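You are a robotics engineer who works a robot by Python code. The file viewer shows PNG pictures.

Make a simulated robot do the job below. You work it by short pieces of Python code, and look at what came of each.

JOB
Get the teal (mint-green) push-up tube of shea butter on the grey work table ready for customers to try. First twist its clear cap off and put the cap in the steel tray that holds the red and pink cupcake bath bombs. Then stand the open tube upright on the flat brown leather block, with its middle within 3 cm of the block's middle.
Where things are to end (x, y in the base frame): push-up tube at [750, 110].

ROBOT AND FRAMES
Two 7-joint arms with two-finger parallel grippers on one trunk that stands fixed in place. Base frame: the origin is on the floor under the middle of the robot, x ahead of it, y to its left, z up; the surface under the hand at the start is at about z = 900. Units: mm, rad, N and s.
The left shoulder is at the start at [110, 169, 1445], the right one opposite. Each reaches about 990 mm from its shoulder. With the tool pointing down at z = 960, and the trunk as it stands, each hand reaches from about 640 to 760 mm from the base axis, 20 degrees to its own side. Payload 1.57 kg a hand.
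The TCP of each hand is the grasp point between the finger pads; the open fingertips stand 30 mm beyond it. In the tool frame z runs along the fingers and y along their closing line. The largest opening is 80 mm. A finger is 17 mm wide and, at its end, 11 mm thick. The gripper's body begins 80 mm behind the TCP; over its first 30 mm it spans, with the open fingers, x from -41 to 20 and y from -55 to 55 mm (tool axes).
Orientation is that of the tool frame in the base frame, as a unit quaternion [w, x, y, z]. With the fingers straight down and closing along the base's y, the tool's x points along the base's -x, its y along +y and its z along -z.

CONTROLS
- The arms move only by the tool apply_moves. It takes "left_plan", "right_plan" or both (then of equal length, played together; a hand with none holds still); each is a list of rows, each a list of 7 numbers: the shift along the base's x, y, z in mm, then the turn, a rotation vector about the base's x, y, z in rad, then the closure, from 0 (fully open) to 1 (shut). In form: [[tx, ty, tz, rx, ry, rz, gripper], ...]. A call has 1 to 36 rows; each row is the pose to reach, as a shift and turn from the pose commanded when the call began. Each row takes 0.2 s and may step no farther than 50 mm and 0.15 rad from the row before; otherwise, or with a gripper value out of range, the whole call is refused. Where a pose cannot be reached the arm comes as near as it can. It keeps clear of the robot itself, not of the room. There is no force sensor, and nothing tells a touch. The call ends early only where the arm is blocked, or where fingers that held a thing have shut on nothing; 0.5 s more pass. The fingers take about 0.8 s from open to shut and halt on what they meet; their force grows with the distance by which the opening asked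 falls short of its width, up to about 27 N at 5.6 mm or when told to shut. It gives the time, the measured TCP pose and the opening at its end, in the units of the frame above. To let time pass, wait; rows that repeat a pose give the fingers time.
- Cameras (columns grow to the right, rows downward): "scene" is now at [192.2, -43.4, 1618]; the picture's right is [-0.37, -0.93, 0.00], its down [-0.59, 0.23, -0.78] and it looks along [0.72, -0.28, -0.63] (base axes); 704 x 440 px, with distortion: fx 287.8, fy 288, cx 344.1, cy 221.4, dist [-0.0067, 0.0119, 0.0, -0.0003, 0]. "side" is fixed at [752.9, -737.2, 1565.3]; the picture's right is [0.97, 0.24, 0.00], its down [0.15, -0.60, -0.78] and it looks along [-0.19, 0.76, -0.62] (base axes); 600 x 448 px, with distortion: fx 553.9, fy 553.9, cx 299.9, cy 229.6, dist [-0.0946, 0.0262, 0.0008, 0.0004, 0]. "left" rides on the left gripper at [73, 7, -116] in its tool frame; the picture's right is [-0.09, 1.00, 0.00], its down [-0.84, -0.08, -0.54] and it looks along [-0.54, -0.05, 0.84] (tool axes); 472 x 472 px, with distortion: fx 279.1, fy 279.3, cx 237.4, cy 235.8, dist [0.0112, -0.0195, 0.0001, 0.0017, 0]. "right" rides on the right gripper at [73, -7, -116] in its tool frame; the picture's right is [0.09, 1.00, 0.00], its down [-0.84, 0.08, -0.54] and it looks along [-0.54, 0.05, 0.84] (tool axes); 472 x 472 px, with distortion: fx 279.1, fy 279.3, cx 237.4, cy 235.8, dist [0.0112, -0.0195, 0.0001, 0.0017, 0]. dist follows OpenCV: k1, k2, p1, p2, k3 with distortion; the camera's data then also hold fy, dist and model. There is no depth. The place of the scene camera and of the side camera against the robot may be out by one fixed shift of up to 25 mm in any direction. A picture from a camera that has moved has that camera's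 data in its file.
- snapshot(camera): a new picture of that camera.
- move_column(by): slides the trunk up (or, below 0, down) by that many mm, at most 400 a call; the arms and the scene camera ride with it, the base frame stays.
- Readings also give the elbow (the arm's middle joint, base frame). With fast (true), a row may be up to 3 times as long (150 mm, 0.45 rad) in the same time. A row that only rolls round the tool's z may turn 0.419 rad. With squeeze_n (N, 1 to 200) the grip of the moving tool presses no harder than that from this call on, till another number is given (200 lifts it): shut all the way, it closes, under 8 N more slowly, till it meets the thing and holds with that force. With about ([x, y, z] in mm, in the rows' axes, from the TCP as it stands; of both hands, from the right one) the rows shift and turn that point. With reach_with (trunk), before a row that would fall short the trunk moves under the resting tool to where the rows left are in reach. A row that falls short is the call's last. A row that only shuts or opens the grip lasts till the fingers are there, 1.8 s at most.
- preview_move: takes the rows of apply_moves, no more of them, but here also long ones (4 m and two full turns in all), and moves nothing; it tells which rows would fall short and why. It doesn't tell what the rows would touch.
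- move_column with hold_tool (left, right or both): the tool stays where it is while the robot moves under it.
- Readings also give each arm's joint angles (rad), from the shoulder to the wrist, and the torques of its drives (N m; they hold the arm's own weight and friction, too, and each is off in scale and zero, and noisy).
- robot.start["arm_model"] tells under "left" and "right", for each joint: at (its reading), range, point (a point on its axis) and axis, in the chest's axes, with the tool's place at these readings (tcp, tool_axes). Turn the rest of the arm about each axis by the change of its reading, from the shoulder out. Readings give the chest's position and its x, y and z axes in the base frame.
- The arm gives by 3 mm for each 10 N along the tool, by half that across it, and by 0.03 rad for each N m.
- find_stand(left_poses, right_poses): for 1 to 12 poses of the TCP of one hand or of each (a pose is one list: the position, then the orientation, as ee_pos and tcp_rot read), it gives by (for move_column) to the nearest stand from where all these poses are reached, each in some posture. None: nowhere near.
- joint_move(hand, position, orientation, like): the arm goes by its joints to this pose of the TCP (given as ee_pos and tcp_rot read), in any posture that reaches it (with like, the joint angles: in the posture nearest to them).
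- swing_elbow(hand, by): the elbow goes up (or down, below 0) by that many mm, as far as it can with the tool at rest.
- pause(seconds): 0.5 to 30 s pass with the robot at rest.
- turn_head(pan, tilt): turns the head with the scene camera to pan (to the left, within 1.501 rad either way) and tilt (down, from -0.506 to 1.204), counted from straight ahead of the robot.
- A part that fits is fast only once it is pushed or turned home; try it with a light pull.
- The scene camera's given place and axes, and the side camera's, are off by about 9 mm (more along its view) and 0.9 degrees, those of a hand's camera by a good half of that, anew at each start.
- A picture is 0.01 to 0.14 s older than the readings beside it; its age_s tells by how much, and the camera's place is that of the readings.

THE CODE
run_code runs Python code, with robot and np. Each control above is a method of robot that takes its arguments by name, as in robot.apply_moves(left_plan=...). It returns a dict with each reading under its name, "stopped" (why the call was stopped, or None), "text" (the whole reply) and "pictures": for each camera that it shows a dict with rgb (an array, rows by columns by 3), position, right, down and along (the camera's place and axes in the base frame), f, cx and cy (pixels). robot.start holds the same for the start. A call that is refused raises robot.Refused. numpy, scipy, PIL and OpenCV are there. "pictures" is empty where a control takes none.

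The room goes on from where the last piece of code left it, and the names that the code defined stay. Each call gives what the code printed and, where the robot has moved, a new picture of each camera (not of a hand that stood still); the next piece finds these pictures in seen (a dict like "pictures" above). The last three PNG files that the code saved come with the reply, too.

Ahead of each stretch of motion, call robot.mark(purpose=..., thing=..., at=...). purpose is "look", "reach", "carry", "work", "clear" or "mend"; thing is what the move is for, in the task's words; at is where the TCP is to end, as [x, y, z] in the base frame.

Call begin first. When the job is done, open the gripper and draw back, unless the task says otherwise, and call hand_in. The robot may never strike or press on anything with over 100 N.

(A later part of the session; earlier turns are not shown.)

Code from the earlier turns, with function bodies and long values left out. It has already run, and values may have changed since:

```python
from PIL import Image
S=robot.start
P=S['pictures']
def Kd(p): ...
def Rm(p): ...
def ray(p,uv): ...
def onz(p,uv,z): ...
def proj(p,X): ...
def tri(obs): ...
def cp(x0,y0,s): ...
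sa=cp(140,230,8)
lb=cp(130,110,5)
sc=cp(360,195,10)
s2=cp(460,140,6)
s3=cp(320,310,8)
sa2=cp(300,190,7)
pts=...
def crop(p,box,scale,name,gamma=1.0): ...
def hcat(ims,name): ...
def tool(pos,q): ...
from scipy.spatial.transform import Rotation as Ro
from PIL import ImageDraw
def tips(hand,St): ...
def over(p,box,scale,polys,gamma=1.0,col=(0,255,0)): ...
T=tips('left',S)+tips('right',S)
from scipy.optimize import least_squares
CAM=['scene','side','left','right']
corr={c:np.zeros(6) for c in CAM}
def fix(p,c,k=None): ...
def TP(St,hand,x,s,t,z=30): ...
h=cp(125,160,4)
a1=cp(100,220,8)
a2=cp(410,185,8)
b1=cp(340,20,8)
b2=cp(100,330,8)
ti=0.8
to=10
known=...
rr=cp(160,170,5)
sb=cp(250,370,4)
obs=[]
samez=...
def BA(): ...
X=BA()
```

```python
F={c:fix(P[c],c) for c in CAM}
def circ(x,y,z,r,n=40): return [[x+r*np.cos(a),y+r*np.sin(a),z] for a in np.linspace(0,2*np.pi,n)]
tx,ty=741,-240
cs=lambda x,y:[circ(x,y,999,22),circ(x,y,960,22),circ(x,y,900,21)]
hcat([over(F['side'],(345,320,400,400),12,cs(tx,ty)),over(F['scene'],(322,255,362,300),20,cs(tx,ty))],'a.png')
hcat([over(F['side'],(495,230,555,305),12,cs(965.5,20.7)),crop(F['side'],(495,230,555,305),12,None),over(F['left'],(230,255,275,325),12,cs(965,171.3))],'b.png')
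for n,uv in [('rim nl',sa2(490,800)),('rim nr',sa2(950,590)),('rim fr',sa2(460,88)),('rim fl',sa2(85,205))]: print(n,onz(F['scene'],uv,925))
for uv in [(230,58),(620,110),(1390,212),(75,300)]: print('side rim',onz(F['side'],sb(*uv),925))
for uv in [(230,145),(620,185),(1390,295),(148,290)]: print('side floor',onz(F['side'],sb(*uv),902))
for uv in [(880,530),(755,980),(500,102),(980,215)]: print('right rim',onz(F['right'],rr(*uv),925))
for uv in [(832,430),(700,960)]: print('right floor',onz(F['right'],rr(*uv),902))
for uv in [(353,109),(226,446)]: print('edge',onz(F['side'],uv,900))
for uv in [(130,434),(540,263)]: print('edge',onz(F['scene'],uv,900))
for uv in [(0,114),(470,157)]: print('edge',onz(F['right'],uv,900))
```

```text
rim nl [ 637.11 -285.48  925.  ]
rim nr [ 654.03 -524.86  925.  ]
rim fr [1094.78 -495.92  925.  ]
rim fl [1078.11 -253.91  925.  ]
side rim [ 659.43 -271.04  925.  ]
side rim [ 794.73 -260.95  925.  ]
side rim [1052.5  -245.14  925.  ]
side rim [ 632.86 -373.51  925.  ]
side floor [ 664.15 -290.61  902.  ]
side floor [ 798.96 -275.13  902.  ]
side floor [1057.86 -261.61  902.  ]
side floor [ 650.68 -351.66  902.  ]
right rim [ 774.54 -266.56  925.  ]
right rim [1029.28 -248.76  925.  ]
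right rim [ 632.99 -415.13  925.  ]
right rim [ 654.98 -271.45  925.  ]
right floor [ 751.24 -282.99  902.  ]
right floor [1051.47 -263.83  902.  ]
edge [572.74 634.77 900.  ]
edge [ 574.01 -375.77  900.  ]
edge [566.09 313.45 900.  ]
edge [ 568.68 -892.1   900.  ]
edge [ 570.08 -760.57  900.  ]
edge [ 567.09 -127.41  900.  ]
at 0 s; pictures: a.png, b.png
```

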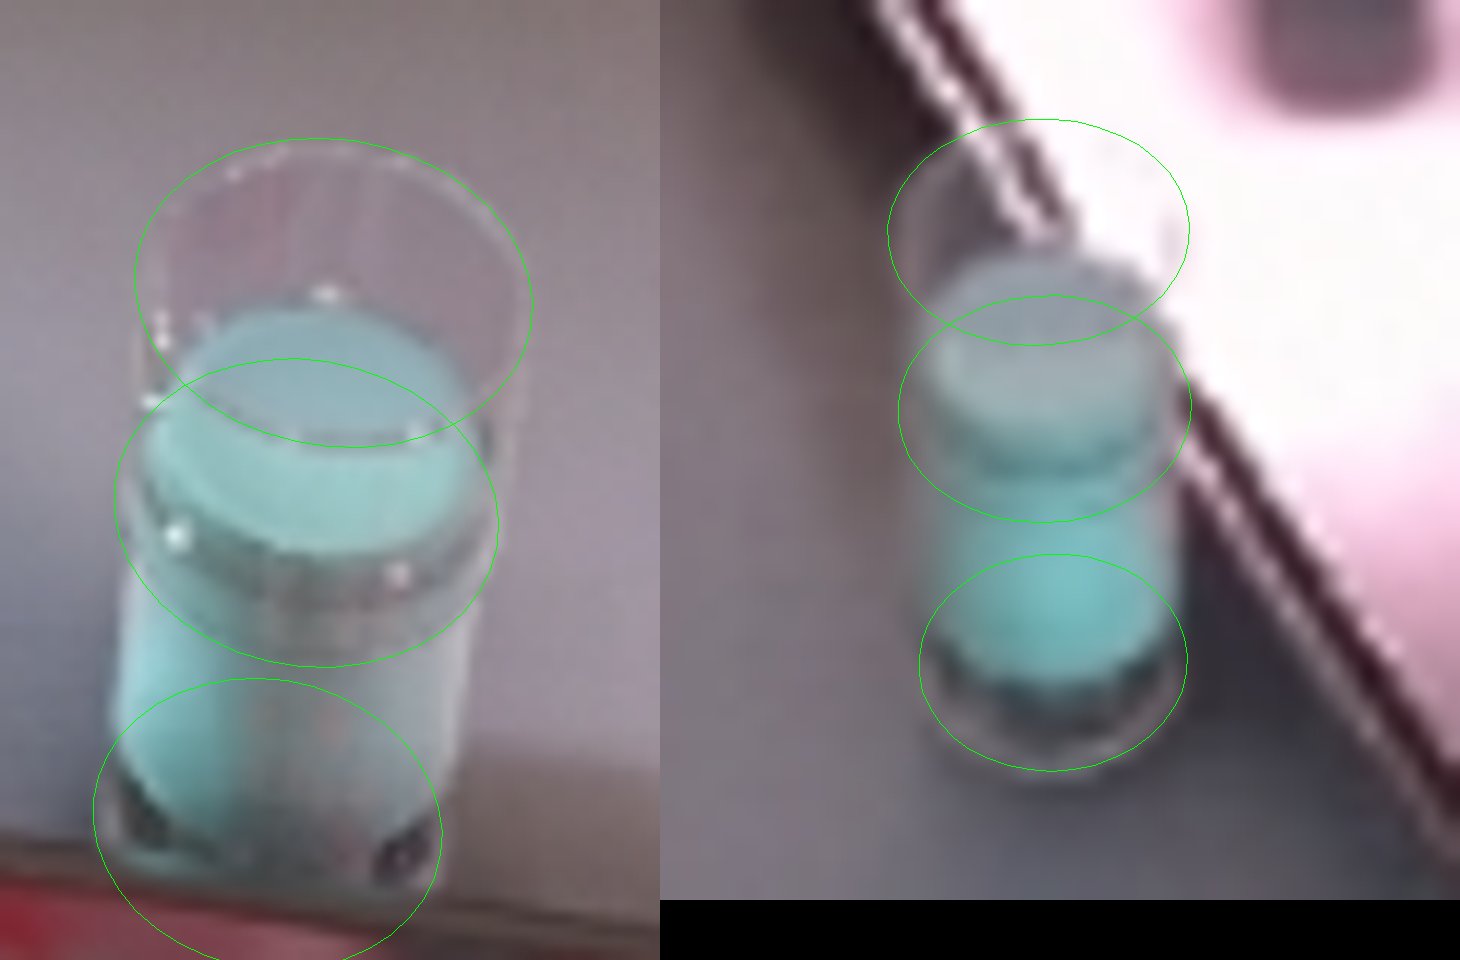

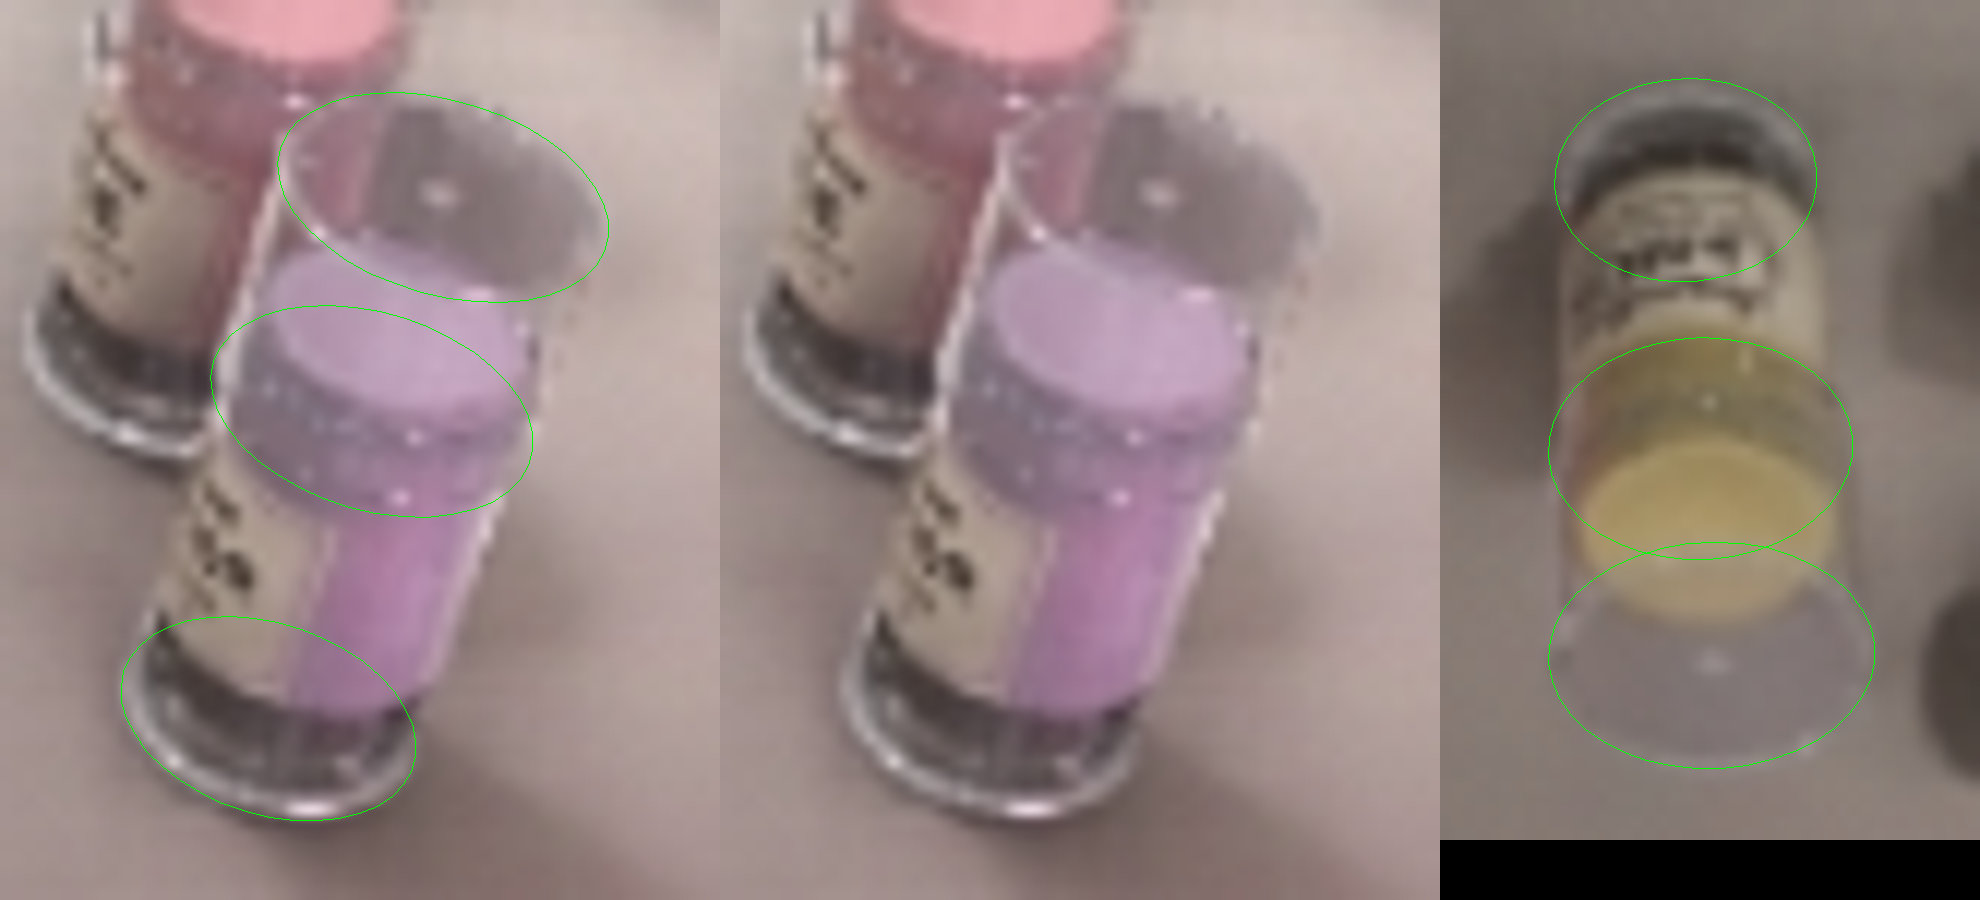

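```python
def quat(R):
    q=Ro.from_matrix(R).as_quat(); return [float(q[3]),float(q[0]),float(q[1]),float(q[2])]
def Rside(head,tilt):
    a,t=np.radians(head),np.radians(tilt)
    z=np.array([np.cos(a)*np.cos(t),np.sin(a)*np.cos(t),-np.sin(t)])
    x=np.array([np.cos(a)*np.sin(t),np.sin(a)*np.sin(t),np.cos(t)])
    return np.c_[x,np.cross(z,x),z]
R0=np.diag([-1.,1,-1])
def Rdown(yaw): return Ro.from_euler('z',yaw,degrees=True).as_matrix()@R0
pose=lambda p,R:[float(v) for v in p]+quat(R)
flip=np.diag([-1.,-1,1])
for head in (-86,-75,-60,-45):
  for tilt in (15,20,30):
    R=Rside(head,tilt);c=np.array([741,-240,940.])
    r=robot.find_stand(left_poses=[pose(c-10*R[:,2],R),pose(c-90*R[:,2],R)])
    print(head,tilt,r['text'])
r=robot.find_stand(right_poses=[pose([741,-240,1008],Rdown(0)),pose([741,-240,1080],Rdown(0)),pose([782,-312,952],Rdown(90))]);print(r)
```

```text
-86 15 by: None
-86 20 by: None
-86 30 by: None
-75 15 by: -400.0
-75 20 by: -400.0
-75 30 by: -300.0
-60 15 by: -200.0
-60 20 by: -200.0
-60 30 by: -200.0
-45 15 by: -200.0
-45 20 by: -200.0
-45 30 by: -200.0
{'stopped': None, 'text': 'by: None', 'by': None, 'pictures': {}}
at 0 s; pictures: scene, side
```

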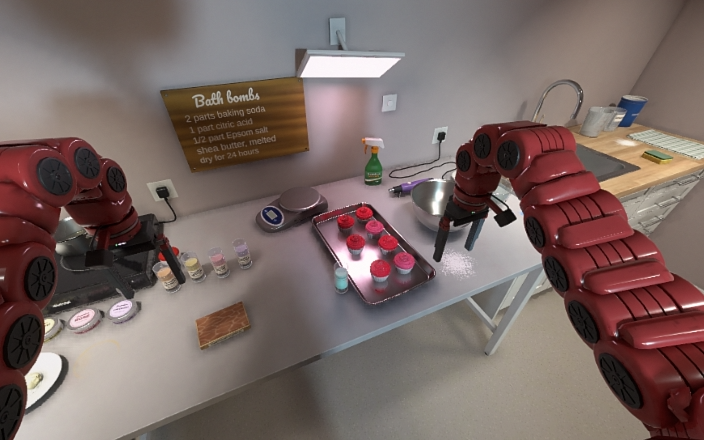

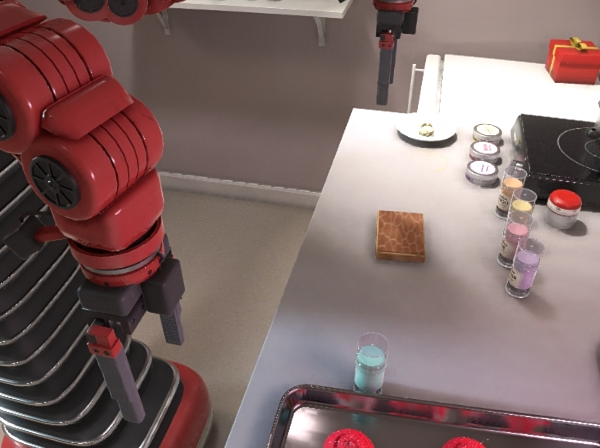

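```python
AM=S['arm_model'];CA=np.array(S['chest axes']).T;CP=np.array(S['chest position'])
def fk(hand,q,dz=0,full=False):
    m=AM[hand];R=np.eye(3);t=np.zeros(3);ps=[]
    for i in range(7):
        a=np.array(m['axis'][i]);p=np.array(m['point'][i]);ps.append(R@p+t)
        Ri=Ro.from_rotvec(a*(q[i]-m['at'][i])).as_matrix()
        t=t+R@(p-Ri@p);R=R@Ri
    W=lambda v:CA@v+CP+[0,0,dz]
    out=(W(R@np.array(m['tcp'])+t),CA@R@np.array(m['tool_axes']).T)
    return out+(np.array([W(p) for p in ps]),) if full else out
def ik(hand,p,R,dz=0,q0=None,w=0.3):
    rg=np.array(AM[hand]['range']);q0=np.clip(AM[hand]['at'] if q0 is None else q0,rg[:,0]+1e-3,rg[:,1]-1e-3)
    def res(q):
        a,b=fk(hand,q,dz);return np.r_[a-p,300*Ro.from_matrix(b@R.T).as_rotvec(),w*(q-q0)]
    s=least_squares(res,q0,bounds=(rg[:,0],rg[:,1]),max_nfev=80)
    return s.x,np.linalg.norm(s.fun[:6])
for p,y in [([741,-240,1008],0),([741,-240,1050],0),([741,-240,1080],0),([782,-312,952],90),([740,-310,952],90),([690,-320,952],90),([690,-320,1050],90),([680,-100,1050],0),([680,0,1050],0)]:
    print(p,robot.find_stand(right_poses=[pose(p,Rdown(y))])['by'],[ (dz,round(ik('right',np.array(p),Rdown(y),dz)[1],1)) for dz in (0,-100,-200,-300,-400)])
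```

```text
[741, -240, 1008] None [(0, np.float64(18.2)), (-100, np.float64(15.0)), (-200, np.float64(31.2)), (-300, np.float64(72.0)), (-400, np.float64(146.8))]
[741, -240, 1050] None [(0, np.float64(14.9)), (-100, np.float64(19.5)), (-200, np.float64(43.1)), (-300, np.float64(102.3)), (-400, np.float64(179.1))]
[741, -240, 1080] None [(0, np.float64(14.1)), (-100, np.float64(24.8)), (-200, np.float64(54.9)), (-300, np.float64(125.2)), (-400, np.float64(202.1))]
[782, -312, 952] None [(0, np.float64(68.8)), (-100, np.float64(57.2)), (-200, np.float64(60.1)), (-300, np.float64(79.6)), (-400, np.float64(118.3))]
[740, -310, 952] None [(0, np.float64(35.4)), (-100, np.float64(23.4)), (-200, np.float64(27.9)), (-300, np.float64(50.9)), (-400, np.float64(105.3))]
[690, -320, 952] -200.0 [(0, np.float64(0.0)), (-100, np.float64(0.0)), (-200, np.float64(0.0)), (-300, np.float64(23.8)), (-400, np.float64(104.9))]
[690, -320, 1050] -100.0 [(0, np.float64(0.0)), (-100, np.float64(0.0)), (-200, np.float64(22.4)), (-300, np.float64(103.2)), (-400, np.float64(183.9))]
[680, -100, 1050] 0.0 [(0, np.float64(0.0)), (-100, np.float64(0.0)), (-200, np.float64(22.6)), (-300, np.float64(108.5)), (-400, np.float64(189.1))]
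[680, 0, 1050] 0.0 [(0, np.float64(0.0)), (-100, np.float64(0.0)), (-200, np.float64(21.2)), (-300, np.float64(104.0)), (-400, np.float64(184.8))]
at 0 s; pictures: scene, side
```

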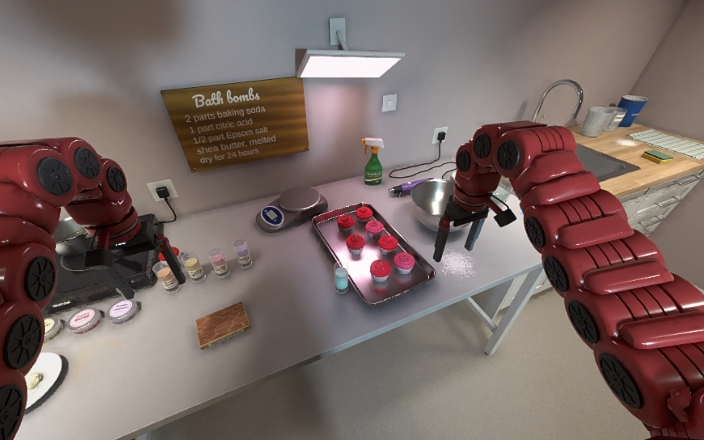

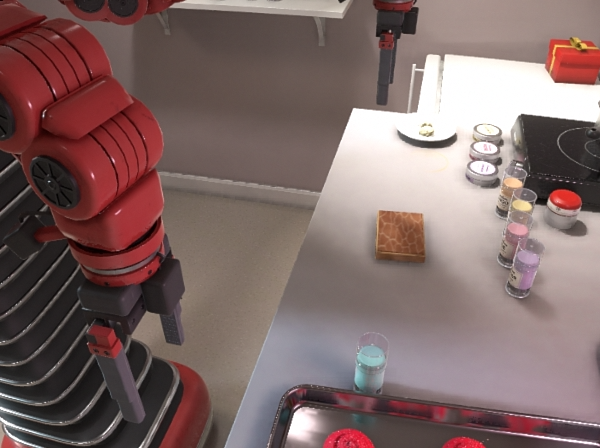

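```python
rng=np.random.default_rng(0)
def margin(hand,q):
    rg=np.array(AM[hand]['range']);sc=np.linalg.norm(AM[hand]['axis'],axis=1)
    return np.minimum(q-rg[:,0],rg[:,1]-q)*sc
def allik(hand,p,R,dz,n=12):
    rg=np.array(AM[hand]['range']);out=[]
    for i in range(n):
        q,e=ik(hand,p,R,dz,None if i==0 else rng.uniform(rg[:,0],rg[:,1]),w=0.05)
        out.append((e,q))
    ok=[o for o in out if o[0]<1]
    if not ok: return min(out,key=lambda o:o[0])
    return max(ok,key=lambda o:margin(hand,o[1]).min())
for dz in (-200,-250):
  for nm,c,head,tilt in [('grasp',[741,-240,944],-65,15),('grasp',[741,-240,944],-55,15),('work',[650,-150,944],-65,15),('work',[650,-150,944],-80,15),('work',[650,-200,944],-70,15),('place',[750,111,962],-60,15),('place',[750,111,962],-45,15),('back',[710,180,985],-60,15)]:
    R=Rside(head,tilt);p=np.array(c)-12*R[:,2]
    e,q=allik('left',p,R,dz,8)
    print(dz,nm,c,head,round(e,1),q,round(margin('left',q).min(),2),fk('left',q,dz,True)[2][[3,5]].round().tolist())
```

```text
-200 grasp [741, -240, 944] -65 0.0 [-0.46  0.37 -0.02  0.12 -2.03  0.23 -1.22] 0.82 [[460.0, -34.0, 961.0], [648.0, -41.0, 1003.0]]
-200 grasp [741, -240, 944] -55 0.0 [-0.54  0.34  0.01  0.16 -2.23  0.18 -0.94] 0.63 [[437.0, -41.0, 931.0], [615.0, -60.0, 1003.0]]
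-200 work [650, -150, 944] -65 0.0 [-0.82  0.23  0.37  0.28 -1.72  0.29 -0.82] 0.53 [[402.0, 57.0, 889.0], [557.0, 49.0, 1003.0]]
-200 work [650, -150, 944] -80 0.0 [-0.83  0.31  0.37  0.17 -1.5   0.4  -1.29] 0.51 [[433.0, 23.0, 946.0], [612.0, 66.0, 1003.0]]
-200 work [650, -200, 944] -70 0.0 [-0.82  0.27  0.29  0.24 -1.78  0.3  -0.94] 0.67 [[410.0, 9.0, 903.0], [575.0, 6.0, 1003.0]]
-200 place [750, 111, 962] -60 0.0 [-0.09  0.35  0.16  0.18 -1.76  0.43 -1.23] 0.75 [[499.0, 191.0, 950.0], [640.0, 301.0, 1021.0]]
-200 place [750, 111, 962] -45 0.0 [ 0.41  0.28 -0.28  0.27 -2.52  0.37 -0.94] 0.34 [[471.0, 171.0, 908.0], [595.0, 266.0, 1021.0]]
-200 back [710, 180, 985] -60 0.0 [ 0.25  0.34  0.01  0.26 -1.92  0.49 -1.03] 0.57 [[493.0, 252.0, 935.0], [600.0, 370.0, 1044.0]]
-250 grasp [741, -240, 944] -65 0.0 [-0.74  0.45  0.19  0.04 -1.79  0.26 -1.4 ] 0.6 [[457.0, -61.0, 987.0], [648.0, -41.0, 1003.0]]
-250 grasp [741, -240, 944] -55 0.0 [-0.81  0.39  0.21  0.12 -2.01  0.21 -1.01] 0.78 [[435.0, -61.0, 933.0], [615.0, -60.0, 1003.0]]
-250 work [650, -150, 944] -65 0.0 [-0.55  0.29  0.16  0.33 -2.12  0.37 -0.62] 0.74 [[442.0, 33.0, 849.0], [557.0, 49.0, 1003.0]]
-250 work [650, -150, 944] -80 0.0 [-0.53  0.33  0.17  0.26 -1.85  0.42 -0.93] 0.77 [[464.0, 31.0, 884.0], [612.0, 66.0, 1003.0]]
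-250 work [650, -200, 944] -70 0.0 [-0.47  0.32  0.02  0.29 -2.25  0.37 -0.73] 0.61 [[444.0, -8.0, 862.0], [575.0, 6.0, 1003.0]]
-250 place [750, 111, 962] -60 0.0 [-0.28  0.42  0.3   0.11 -1.69  0.46 -1.35] 0.65 [[507.0, 172.0, 967.0], [640.0, 301.0, 1021.0]]
-250 place [750, 111, 962] -45 0.0 [ 0.05  0.33  0.03  0.3  -2.19  0.4  -0.73] 0.67 [[496.0, 185.0, 876.0], [595.0, 266.0, 1021.0]]
-250 back [710, 180, 985] -60 0.0 [ 0.54  0.38  0.06  0.33  1.53 -0.6   2.45] 0.23 [[455.0, 384.0, 918.0], [600.0, 370.0, 1044.0]]
at 0 s; pictures: none, as the robot has not moved
```

```python
def axes_polys(hand,St,L=55):
    m=AM[hand];out=[]
    for a,p in zip(m['axis'],m['point']):
        a=np.array(a)/np.linalg.norm(a);out.append([CA@(np.array(p)+s*L*a)+CP for s in(-1,1)])
    return out
over(F['scene'],(400,100,704,440),4,axes_polys('right',S)[2:],.6).save('a.png')
over(F['side'],(0,0,250,448),3,axes_polys('right',S)[3:],.6).save('b.png')
over(F['scene'],(0,110,220,440),4,axes_polys('left',S)[3:],.6).save('c.png')
pL,RL=tool(S['left_ee_pos'],S['left_tcp_rot'])
R=Rside(-60,22);p=np.array([741,-240,1144.])-12*R[:,2]
r=robot.preview_move(left_plan=[list(p-pL)+list(Ro.from_matrix(R@RL.T).as_rotvec())+[0]])
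print({k:v for k,v in r.items() if k!='pictures'})
```

```text
{'stopped': None, 'text': 'left hand would fall short: row 1 (row 1: joint 2, 6 at its end (1 is at the shoulder); short by 341.0 mm and 1.902 rad; another posture of the arm reaches the last pose; with reach_with the robot looks for a place from which the rows are in reach)', 'left hand would fall short': 'row 1 (row 1: joint 2, 6 at its end (1 is at the shoulder); short by 341.0 mm and 1.902 rad; another posture of the arm reaches the last pose; with reach_with the robot looks for a place from which the rows are in reach)'}
at 0 s; pictures: scene, side, a.png, b.png, c.png
```

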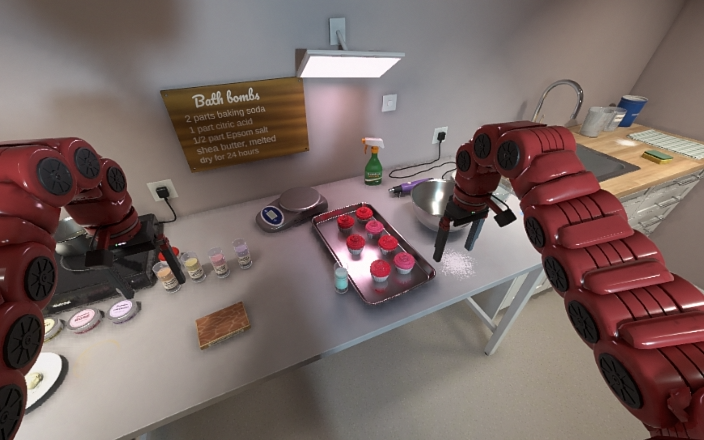

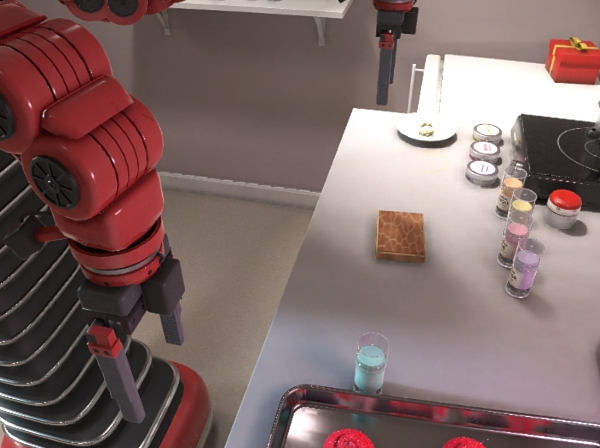

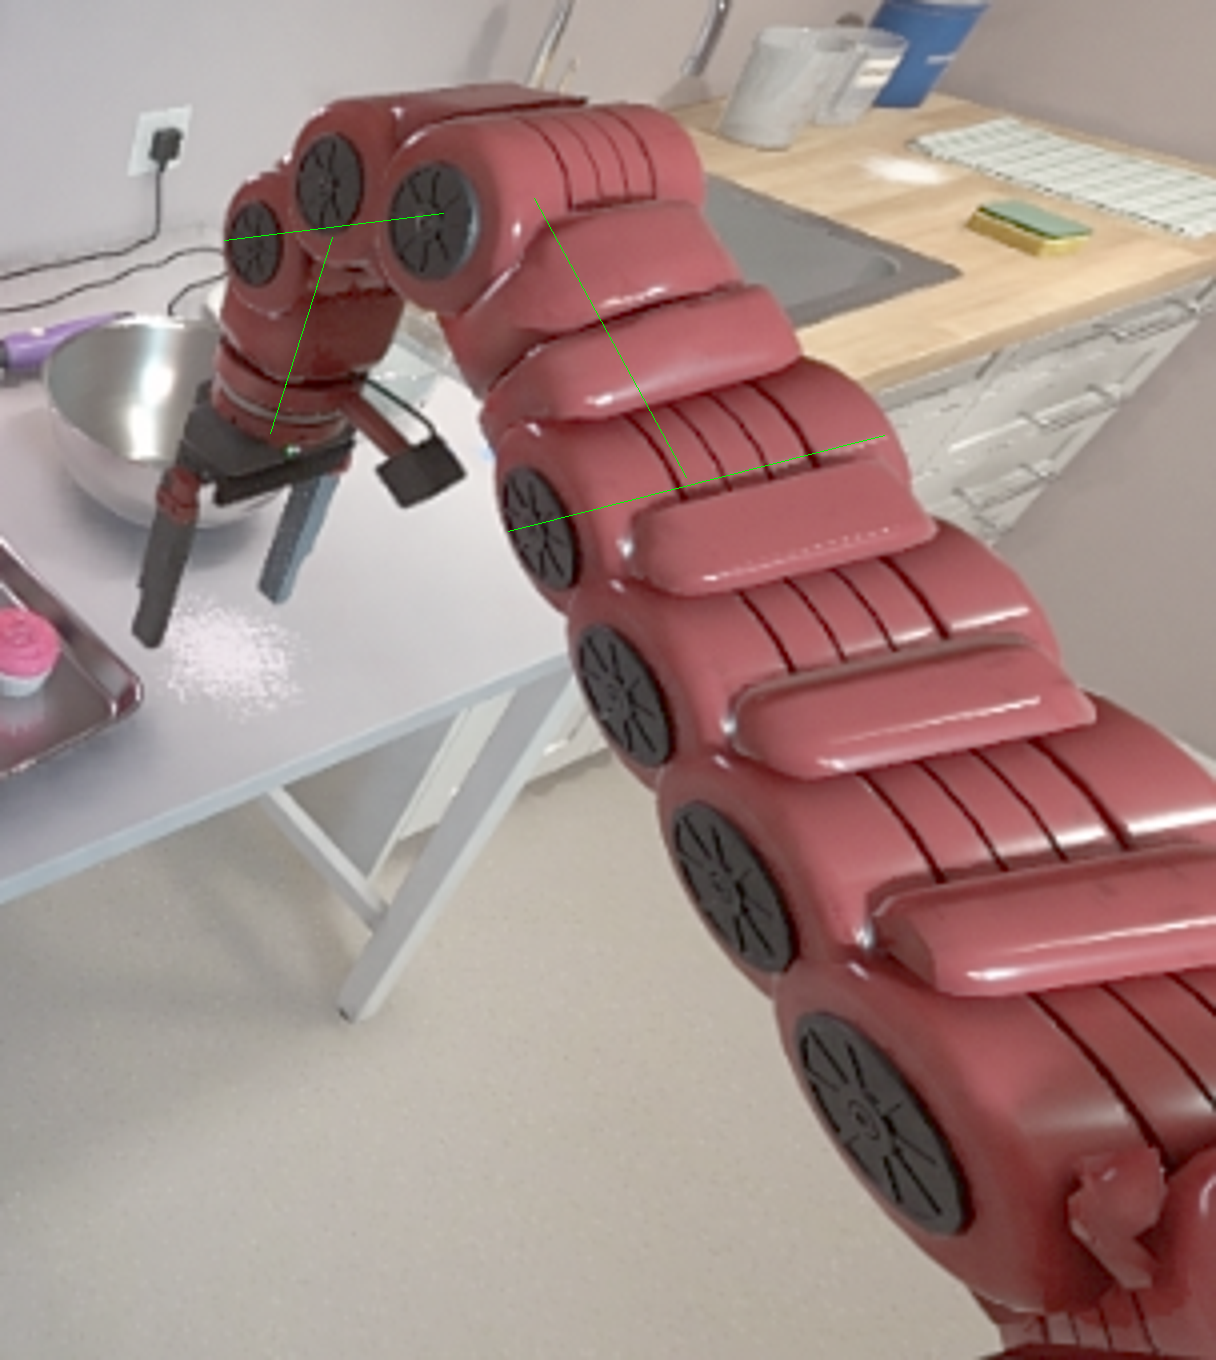

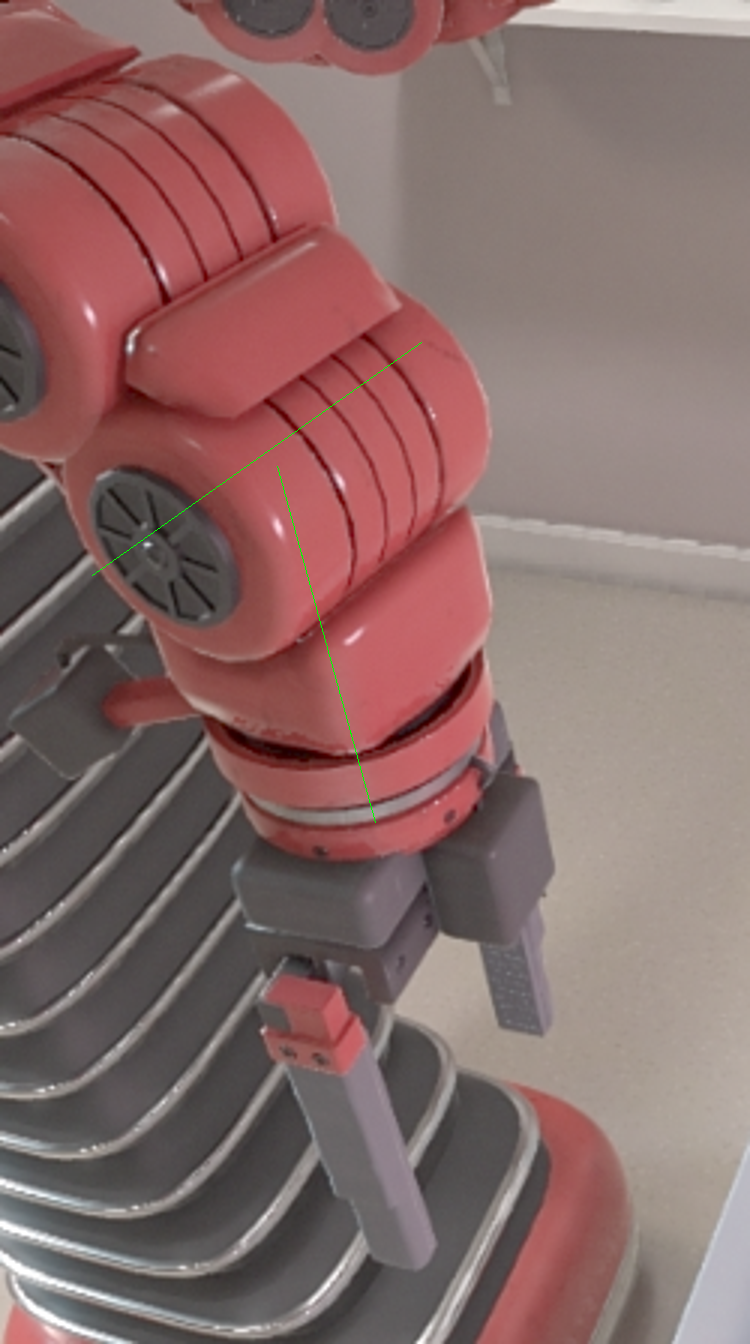

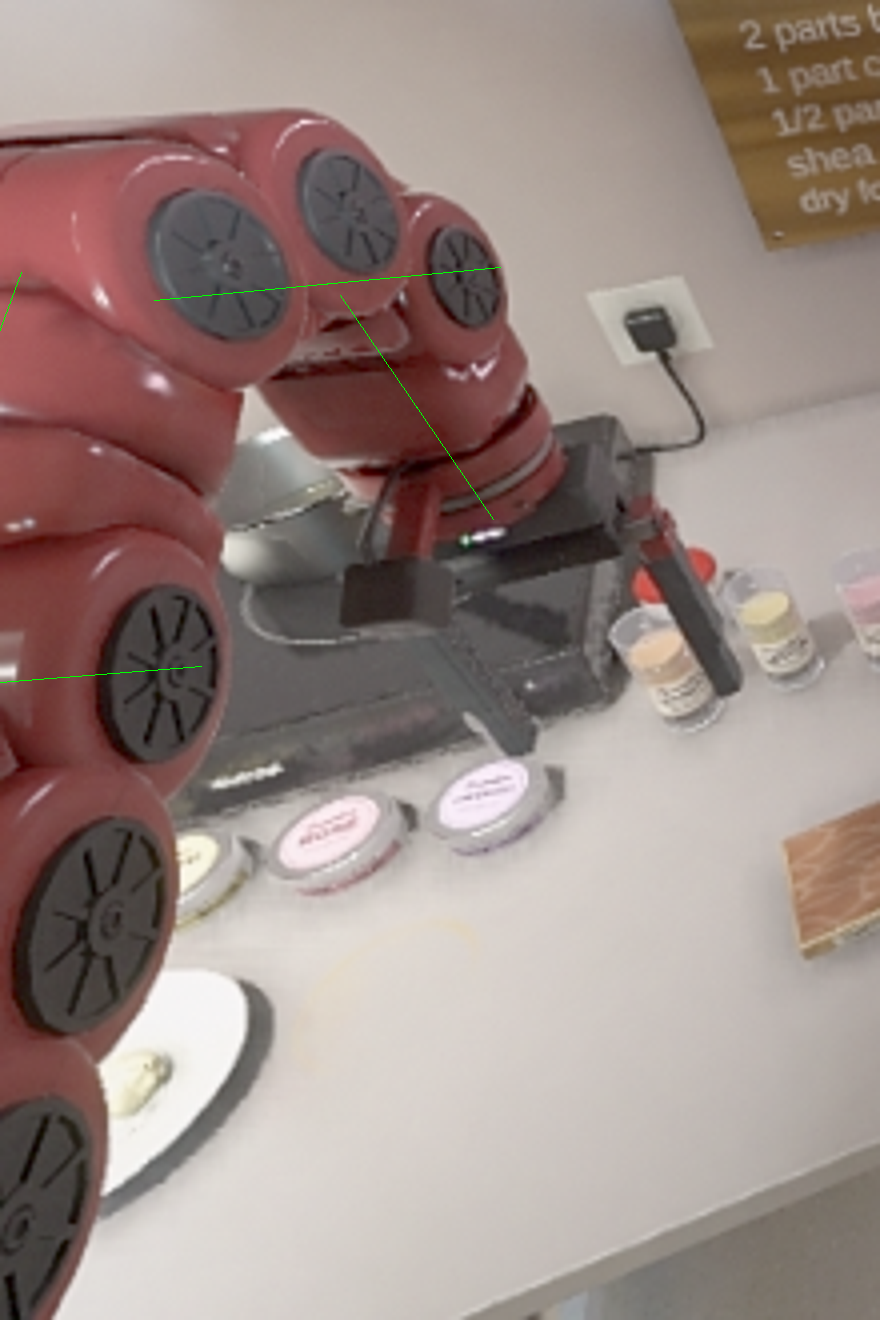

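```python
# sub-joints: (reading index, local axis)
def chain(hand):
    s=1 if hand=='left' else -1
    return [(0,[0,0,s])]+[(1,[0,-1,0])]*3+[(2,[s,0,0])]*2+[(3,[0,-1,0])]*4+[(4,[0,0,s])]+[(5,[0,-1,0])]*3+[(6,[0,0,s])]
def rot(a,t):
    c,s=np.cos(t),np.sin(t)
    if a[0]: s*=a[0];return np.array([[1,0,0],[0,c,-s],[0,s,c]])
    if a[1]: s*=a[1];return np.array([[c,0,s],[0,1,0],[-s,0,c]])
    s*=a[2];return np.array([[c,-s,0],[s,c,0],[0,0,1]])
Rb=Ro.from_rotvec([-0.0008,-0.0031,0]).as_matrix()
CH={h:chain(h) for h in('left','right')}
def fkc(hand,q,Ls):
    R=Rb.copy();p=np.array(AM[hand]['point'][0]);ps=[];ax=[];Rs=[]
    for (i,a),L in zip(CH[hand],Ls):
        ps.append(p);ax.append(R@a);R=R@rot(a,q[i]);Rs.append(R);p=p-R[:,2]*L
    return p,R,np.array(ps),np.array(ax),Rs
last=[0,3,5,9,10,13,14]
def res(L):
    r=[]
    for h in('left','right'):
        p,R,ps,ax,_=fkc(h,AM[h]['at'],L);r+=list((ps[last]-AM[h]['point']).ravel())+list(p-AM[h]['tcp'])
    return np.r_[r,0.1*(L[1]-L[2]),0.1*(L[6]-L[7]),0.1*(L[7]-L[8]),0.1*(L[11]-L[12])]
s=least_squares(res,np.ones(15)*55);LS=s.x;print(LS,np.abs(s.fun).max())
for h in('left','right'):
    p,R,ps,ax,_=fkc(h,AM[h]['at'],LS);A=np.array(AM[h]['axis']);print(np.sum(ax[last]*A,1)/np.linalg.norm(A,axis=1));print(R.T@np.array(AM[h]['tool_axes']).T)
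    print(CA@p+CP,S[h+'_ee_pos'],CA@ps[9]+CP,S[h+'_elbow'])
```

```text
[ 85.03  57.62  57.53  57.56  57.6   57.63  57.5   57.57  57.66  57.56
  54.6   57.59  57.61  60.   155.  ] 0.12089872841033866
[1. 1. 1. 1. 1. 1. 1.]
[[-1. -0.  0.]
 [-0.  1. -0.]
 [-0. -0. -1.]]
[ 689.02  173.01 1200.61] [692.1, 171.4, 1198.5] [ 500.19  212.88 1421.58] [498.7, 210.4, 1421.6]
[1. 1. 1. 1. 1. 1. 1.]
[[-1. -0.  0.]
 [-0.  1.  0.]
 [-0.  0. -1.]]
[ 550.31 -448.67 1174.06] [552.8, -449.0, 1171.8] [ 361.31 -415.16 1390.52] [361.1, -412.9, 1390.6]
at 0 s; pictures: none, as the robot has not moved
```

```python
def fk(hand,q,dz=0,full=False):
    p,R,ps,ax,Rs=fkc(hand,q,LS);off=CP+[2.5,0,dz-2]
    out=(CA@p+off,CA@R@R0)
    return out+(ps@CA.T+off,ax@CA.T) if full else out
def tclear(hand,q,dz):
    p,R,ps,ax=fk(hand,q,dz,True);best=1e9
    for i in range(1,15):
        if i in(10,14): cand=[(ps[i],48 if i==10 else 38)]
        else: cand=[(ps[i]+s*ax[i]*(35 if i<10 else 28),38) for s in(-1,1)]
        for c,r in cand:
            best=min(best,np.hypot(max(568-c[0],0),max(c[2]-900,0))-r)
    return best
def Rlow(head,tilt): return Rside(head,tilt)@flip
qn=np.array([0,.45,0,.05,0.5,-.3,0])
for dz in (-120,-160,-200):
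  for nm,c,head,tilt in [('grasp',[741,-240,941],-70,30),('grasp',[741,-240,941],-60,30),('grasp',[741,-240,941],-50,30),('work',[660,-150,941],-60,30),('work',[660,-150,941],-75,30),('work',[660,-100,941],-75,30),('place',[750,111,959],-60,30),('place',[750,111,959],-45,30),('back',[720,165,1000],-60,30)]:
    R=Rlow(head,tilt);p=np.array(c)-15*R[:,2]
    q,e=ik('left',p,R,dz,qn)
    print(dz,nm,c,head,round(e,1),q,round(margin('left',q).min(),2),round(tclear('left',q,dz)),fk('left',q,dz,True)[2][9].round())
def cambox(p,w=20,hh=15,d0=-28,d1=2):
    o=np.array(p['position']);r,dn,al=p['right'],p['down'],p['along']
    return [[o+a*w*r+b*hh*dn+d*al for a,b in[(-1,-1),(1,-1),(1,1),(-1,1)]] for d in(d0,d1)]
hcat([over(F['scene'],(475,185,535,245),10,cambox(F['right']),.6),over(F['side'],(0,200,70,270),10,cambox(F['right']),.6),over(F['scene'],(70,225,130,285),10,cambox(F['left']),.6)],'a.png')
```

```text
-120 grasp [741, -240, 941] -70 0.0 [-0.09  0.39 -0.15  0.14  0.73 -0.36 -1.03] 0.76 88 [ 488.   61. 1060.]
-120 grasp [741, -240, 941] -60 0.0 [-0.17  0.33 -0.15  0.23  0.5  -0.37 -0.74] 0.94 88 [ 456.   41. 1028.]
-120 grasp [741, -240, 941] -50 0.0 [-0.33  0.3  -0.08  0.28  0.33 -0.36 -0.47] 0.96 88 [ 430.   20. 1009.]
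-120 work [660, -150, 941] -60 0.0 [-0.22  0.19  0.    0.44  0.7  -0.5  -0.57] 0.55 88 [394. 109. 964.]
-120 work [660, -150, 941] -75 0.0 [-0.04  0.25 -0.09  0.36  0.81 -0.54 -0.89] 0.42 88 [432. 121. 987.]
-120 work [660, -100, 941] -75 0.0 [ 0.06  0.24 -0.08  0.37  0.88 -0.57 -0.93] 0.33 88 [430. 156. 983.]
-120 place [750, 111, 959] -60 0.0 [ 0.37  0.31 -0.03  0.28  0.99 -0.56 -1.06] 0.37 106 [ 453.  288. 1024.]
-120 place [750, 111, 959] -45 0.0 [ 0.26  0.24  0.02  0.38  0.89 -0.52 -0.73] 0.48 106 [420. 261. 991.]
-120 back [720, 165, 1000] -60 0.0 [ 0.61  0.32 -0.13  0.31  0.94 -0.62 -1.  ] 0.19 147 [ 437.  326. 1041.]
-160 grasp [741, -240, 941] -70 0.0 [-0.07  0.4  -0.17  0.16  0.68 -0.39 -0.92] 0.74 88 [ 491.   61. 1039.]
-160 grasp [741, -240, 941] -60 0.0 [-0.18  0.34 -0.14  0.25  0.48 -0.4  -0.66] 0.84 88 [ 461.   39. 1008.]
-160 grasp [741, -240, 941] -50 0.0 [-0.34  0.31 -0.08  0.3   0.32 -0.4  -0.41] 0.85 88 [437.  17. 991.]
-160 work [660, -150, 941] -60 0.0 [-0.2   0.21 -0.01  0.45  0.69 -0.53 -0.49] 0.45 88 [407. 106. 947.]
-160 work [660, -150, 941] -75 0.0 [-0.03  0.27 -0.09  0.37  0.8  -0.57 -0.81] 0.34 87 [442. 120. 969.]
-160 work [660, -100, 941] -75 0.0 [ 0.07  0.26 -0.09  0.38  0.88 -0.59 -0.84] 0.26 86 [441. 156. 966.]
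-160 place [750, 111, 959] -60 0.0 [ 0.4   0.33 -0.05  0.29  0.98 -0.58 -0.97] 0.32 104 [ 460.  291. 1006.]
-160 place [750, 111, 959] -45 0.0 [ 0.28  0.27  0.01  0.4   0.88 -0.55 -0.65] 0.4 105 [431. 265. 975.]
-160 back [720, 165, 1000] -60 0.0 [ 0.68  0.34 -0.19  0.31  0.9  -0.63 -0.93] 0.14 138 [ 443.  330. 1029.]
-200 grasp [741, -240, 941] -70 0.0 [-0.06  0.42 -0.17  0.17  0.66 -0.41 -0.84] 0.69 88 [ 495.   61. 1021.]
-200 grasp [741, -240, 941] -60 0.0 [-0.18  0.36 -0.14  0.26  0.46 -0.43 -0.59] 0.76 84 [468.  38. 991.]
-200 grasp [741, -240, 941] -50 0.0 [-0.35  0.33 -0.08  0.32  0.31 -0.43 -0.37] 0.75 88 [444.  15. 975.]
-200 work [660, -150, 941] -60 0.0 [-0.19  0.24 -0.02  0.46  0.68 -0.56 -0.43] 0.35 88 [420. 103. 933.]
-200 work [660, -150, 941] -75 0.0 [-0.02  0.29 -0.11  0.38  0.8  -0.59 -0.73] 0.28 75 [453. 120. 954.]
-200 work [660, -100, 941] -75 0.0 [ 0.09  0.28 -0.11  0.39  0.88 -0.61 -0.76] 0.2 73 [452. 157. 951.]
-200 place [750, 111, 959] -60 0.0 [ 0.46  0.36 -0.1   0.29  0.93 -0.59 -0.9 ] 0.27 94 [467. 294. 993.]
-200 place [750, 111, 959] -45 0.0 [ 0.31  0.29 -0.02  0.4   0.86 -0.57 -0.58] 0.32 93 [442. 267. 961.]
-200 back [720, 165, 1000] -60 0.0 [ 0.73  0.37 -0.23  0.3   0.89 -0.64 -0.87] 0.13 128 [ 449.  336. 1019.]
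at 0 s; pictures: a.png
```

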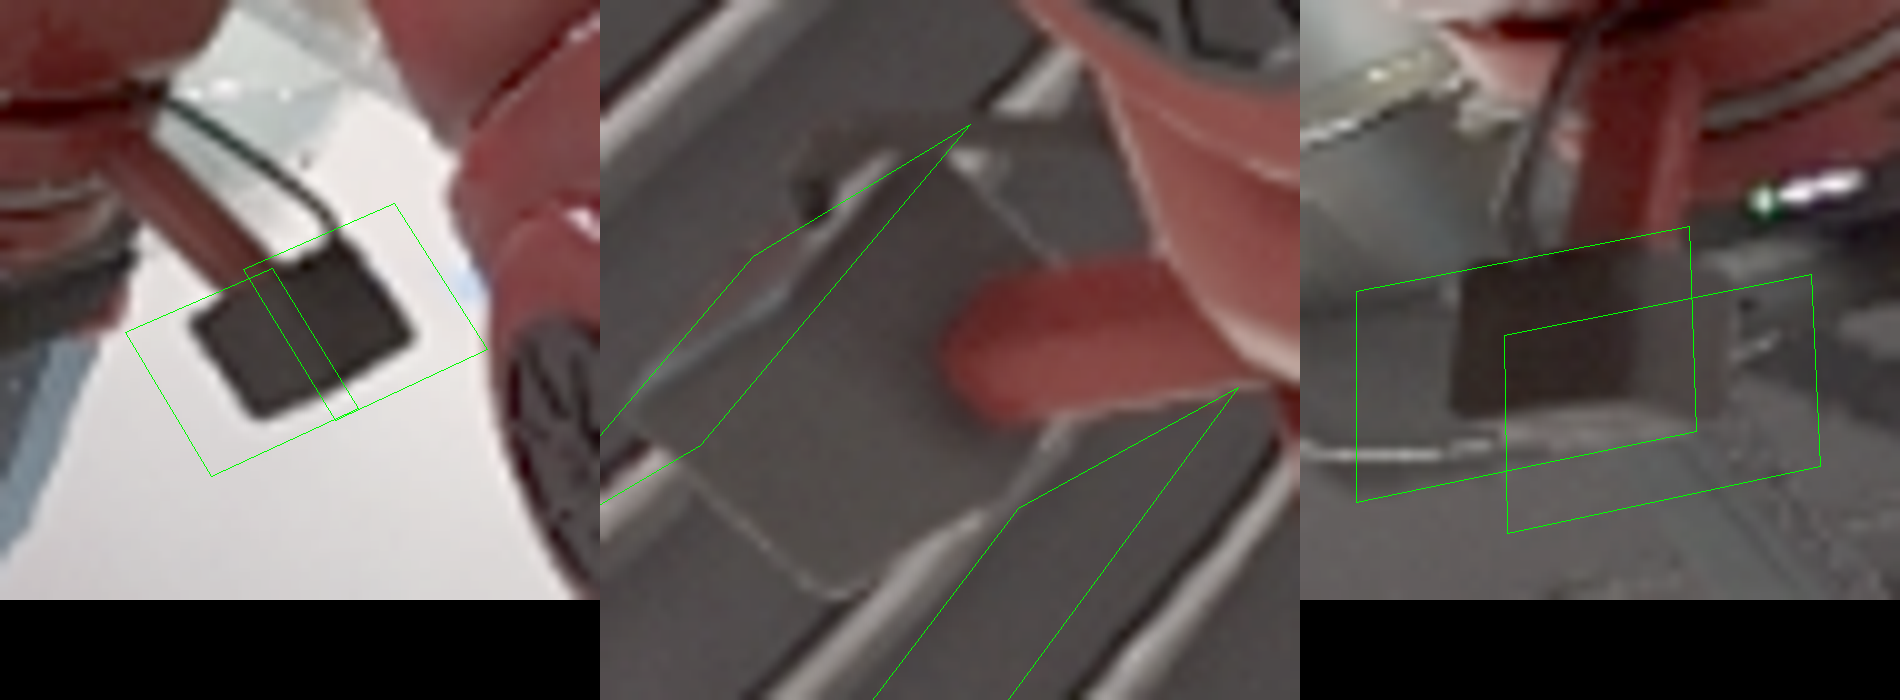

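```python
for dz in (0,-60):
  for nm,c,head,tilt in [('grasp',[741,-240,941],-70,30),('grasp',[741,-240,941],-62,30),('work',[670,-170,941],-65,30),('place',[750,111,959],-45,30),('back',[700,160,1000],-45,30)]:
    R=Rlow(head,tilt);p=np.array(c)-15*R[:,2]
    q,e=ik('left',p,R,dz,qn)
    print(dz,nm,c,head,round(e,1),q,round(margin('left',q).min(),2),round(tclear('left',q,dz)),fk('left',q,dz,True)[2][9].round())
for p in ([741,-240,1010],[690,-170,1010],[690,-170,1060],[660,-170,1010],[660,-170,1060],[630,-170,1010],[630,-170,1060],[688,-322,952],[688,-322,1050],[720,-312,952]):
    for dz in (0,-60,-120):
        q,e=ik('right',np.array(p),Rdown(0),dz);print(p,dz,round(e,1),q,round(margin('right',q).min(),2))
```

```text
0 grasp [741, -240, 941] -70 10.7 [-0.35  0.42  0.03 -0.02  1.23 -0.27 -1.64] 0.66 92 [ 488.   46. 1158.]
0 grasp [741, -240, 941] -62 0.0 [-0.23  0.36 -0.08  0.07  0.93 -0.24 -1.27] 0.85 88 [ 466.   46. 1123.]
0 work [670, -170, 941] -65 0.0 [-0.15  0.2  -0.07  0.31  0.74 -0.4  -1.  ] 0.85 88 [ 390.   98. 1045.]
0 place [750, 111, 959] -45 0.0 [ 0.25  0.21  0.01  0.31  0.92 -0.43 -1.03] 0.74 106 [ 397.  250. 1056.]
0 back [700, 160, 1000] -45 0.0 [ 0.38  0.17  0.04  0.4   1.01 -0.51 -0.91] 0.51 147 [ 361.  288. 1056.]
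-60 grasp [741, -240, 941] -70 0.0 [-0.18  0.4  -0.08  0.07  0.92 -0.31 -1.27] 0.74 88 [ 489.   58. 1103.]
-60 grasp [741, -240, 941] -62 0.0 [-0.12  0.34 -0.16  0.16  0.62 -0.3  -0.95] 0.92 88 [ 459.   49. 1072.]
-60 work [670, -170, 941] -65 0.0 [-0.18  0.2  -0.05  0.36  0.72 -0.45 -0.83] 0.7 88 [ 399.   98. 1008.]
-60 place [750, 111, 959] -45 0.0 [ 0.25  0.22  0.02  0.36  0.9  -0.48 -0.87] 0.61 106 [ 406.  256. 1020.]
-60 back [700, 160, 1000] -45 0.0 [ 0.63  0.18 -0.26  0.43  0.55 -0.62 -0.94] 0.19 147 [ 386.  251. 1033.]
[741, -240, 1010] 0 10.5 [ 0.11  0.53 -0.    0.01  0.   -0.54 -0.11] 0.34
[741, -240, 1010] -60 8.7 [ 0.11  0.57 -0.    0.01  0.   -0.58 -0.11] 0.23
[741, -240, 1010] -120 11.6 [ 0.11  0.6  -0.    0.01  0.   -0.61 -0.11] 0.13
[690, -170, 1010] 0 0.0 [ 0.66  0.56 -0.44 -0.01  0.07 -0.53  0.23] 0.27
[690, -170, 1010] -60 0.0 [ 0.68  0.6  -0.45 -0.01  0.18 -0.56  0.24] 0.14
[690, -170, 1010] -120 0.0 [ 0.65  0.64 -0.42  0.    0.27 -0.6   0.23] 0.01
[690, -170, 1060] 0 0.0 [ 0.68  0.59 -0.45 -0.01  0.16 -0.56  0.24] 0.16
[690, -170, 1060] -60 0.0 [ 0.66  0.63 -0.43  0.    0.26 -0.6   0.23] 0.03
[690, -170, 1060] -120 0.0 [ 0.57  0.65 -0.36  0.04  0.26 -0.66  0.23] 0.0
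[660, -170, 1010] 0 0.0 [ 0.87  0.59 -0.59 -0.03  0.18 -0.5   0.29] 0.08
[660, -170, 1010] -60 0.0 [ 0.89  0.63 -0.59 -0.01  0.29 -0.55  0.3 ] 0.05
[660, -170, 1010] -120 0.0 [ 0.88  0.65 -0.56  0.03  0.34 -0.62  0.32] 0.0
[660, -170, 1060] 0 0.0 [ 0.89  0.62 -0.59 -0.01  0.27 -0.54  0.3 ] 0.07
[660, -170, 1060] -60 0.0 [ 0.88  0.65 -0.57  0.02  0.34 -0.6   0.31] 0.0
[660, -170, 1060] -120 0.0 [ 0.81  0.65 -0.5   0.07  0.35 -0.68  0.32] 0.0
[630, -170, 1010] 0 10.9 [ 0.87  0.37 -0.63  0.17 -0.5  -0.68  0.12] 0.0
[630, -170, 1010] -60 13.8 [ 0.93  0.49 -0.63  0.12 -0.1  -0.68  0.28] 0.0
[630, -170, 1010] -120 7.3 [ 0.98  0.59 -0.63  0.1   0.21 -0.68  0.36] 0.0
[630, -170, 1060] 0 14.1 [ 0.92  0.47 -0.63  0.13 -0.16 -0.68  0.26] 0.0
[630, -170, 1060] -60 8.9 [ 0.97  0.57 -0.63  0.1   0.16 -0.68  0.35] 0.0
[630, -170, 1060] -120 8.6 [ 1.02  0.65 -0.62  0.1   0.4  -0.68  0.4 ] 0.0
[688, -322, 952] 0 0.0 [ 0.66  0.5  -0.27  0.   -0.04 -0.51 -0.12] 0.44
[688, -322, 952] -60 0.0 [ 0.75  0.54 -0.33 -0.    0.04 -0.54 -0.08] 0.3
[688, -322, 952] -120 0.0 [ 0.77  0.59 -0.34  0.    0.12 -0.57 -0.07] 0.18
[688, -322, 1050] 0 0.0 [ 0.77  0.57 -0.35 -0.    0.09 -0.56 -0.07] 0.22
[688, -322, 1050] -60 0.0 [ 0.75  0.61 -0.33  0.01  0.16 -0.6  -0.08] 0.11
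[688, -322, 1050] -120 0.0 [ 0.66  0.64 -0.26  0.01  0.19 -0.64 -0.11] 0.01
[720, -312, 952] 0 10.2 [ 0.23  0.5  -0.    0.01 -0.   -0.5  -0.23] 0.44
[720, -312, 952] -60 3.9 [ 0.23  0.53 -0.    0.01  0.   -0.55 -0.23] 0.34
[720, -312, 952] -120 2.3 [ 0.23  0.57 -0.    0.01  0.   -0.58 -0.23] 0.23
at 0 s; pictures: none, as the robot has not moved
```

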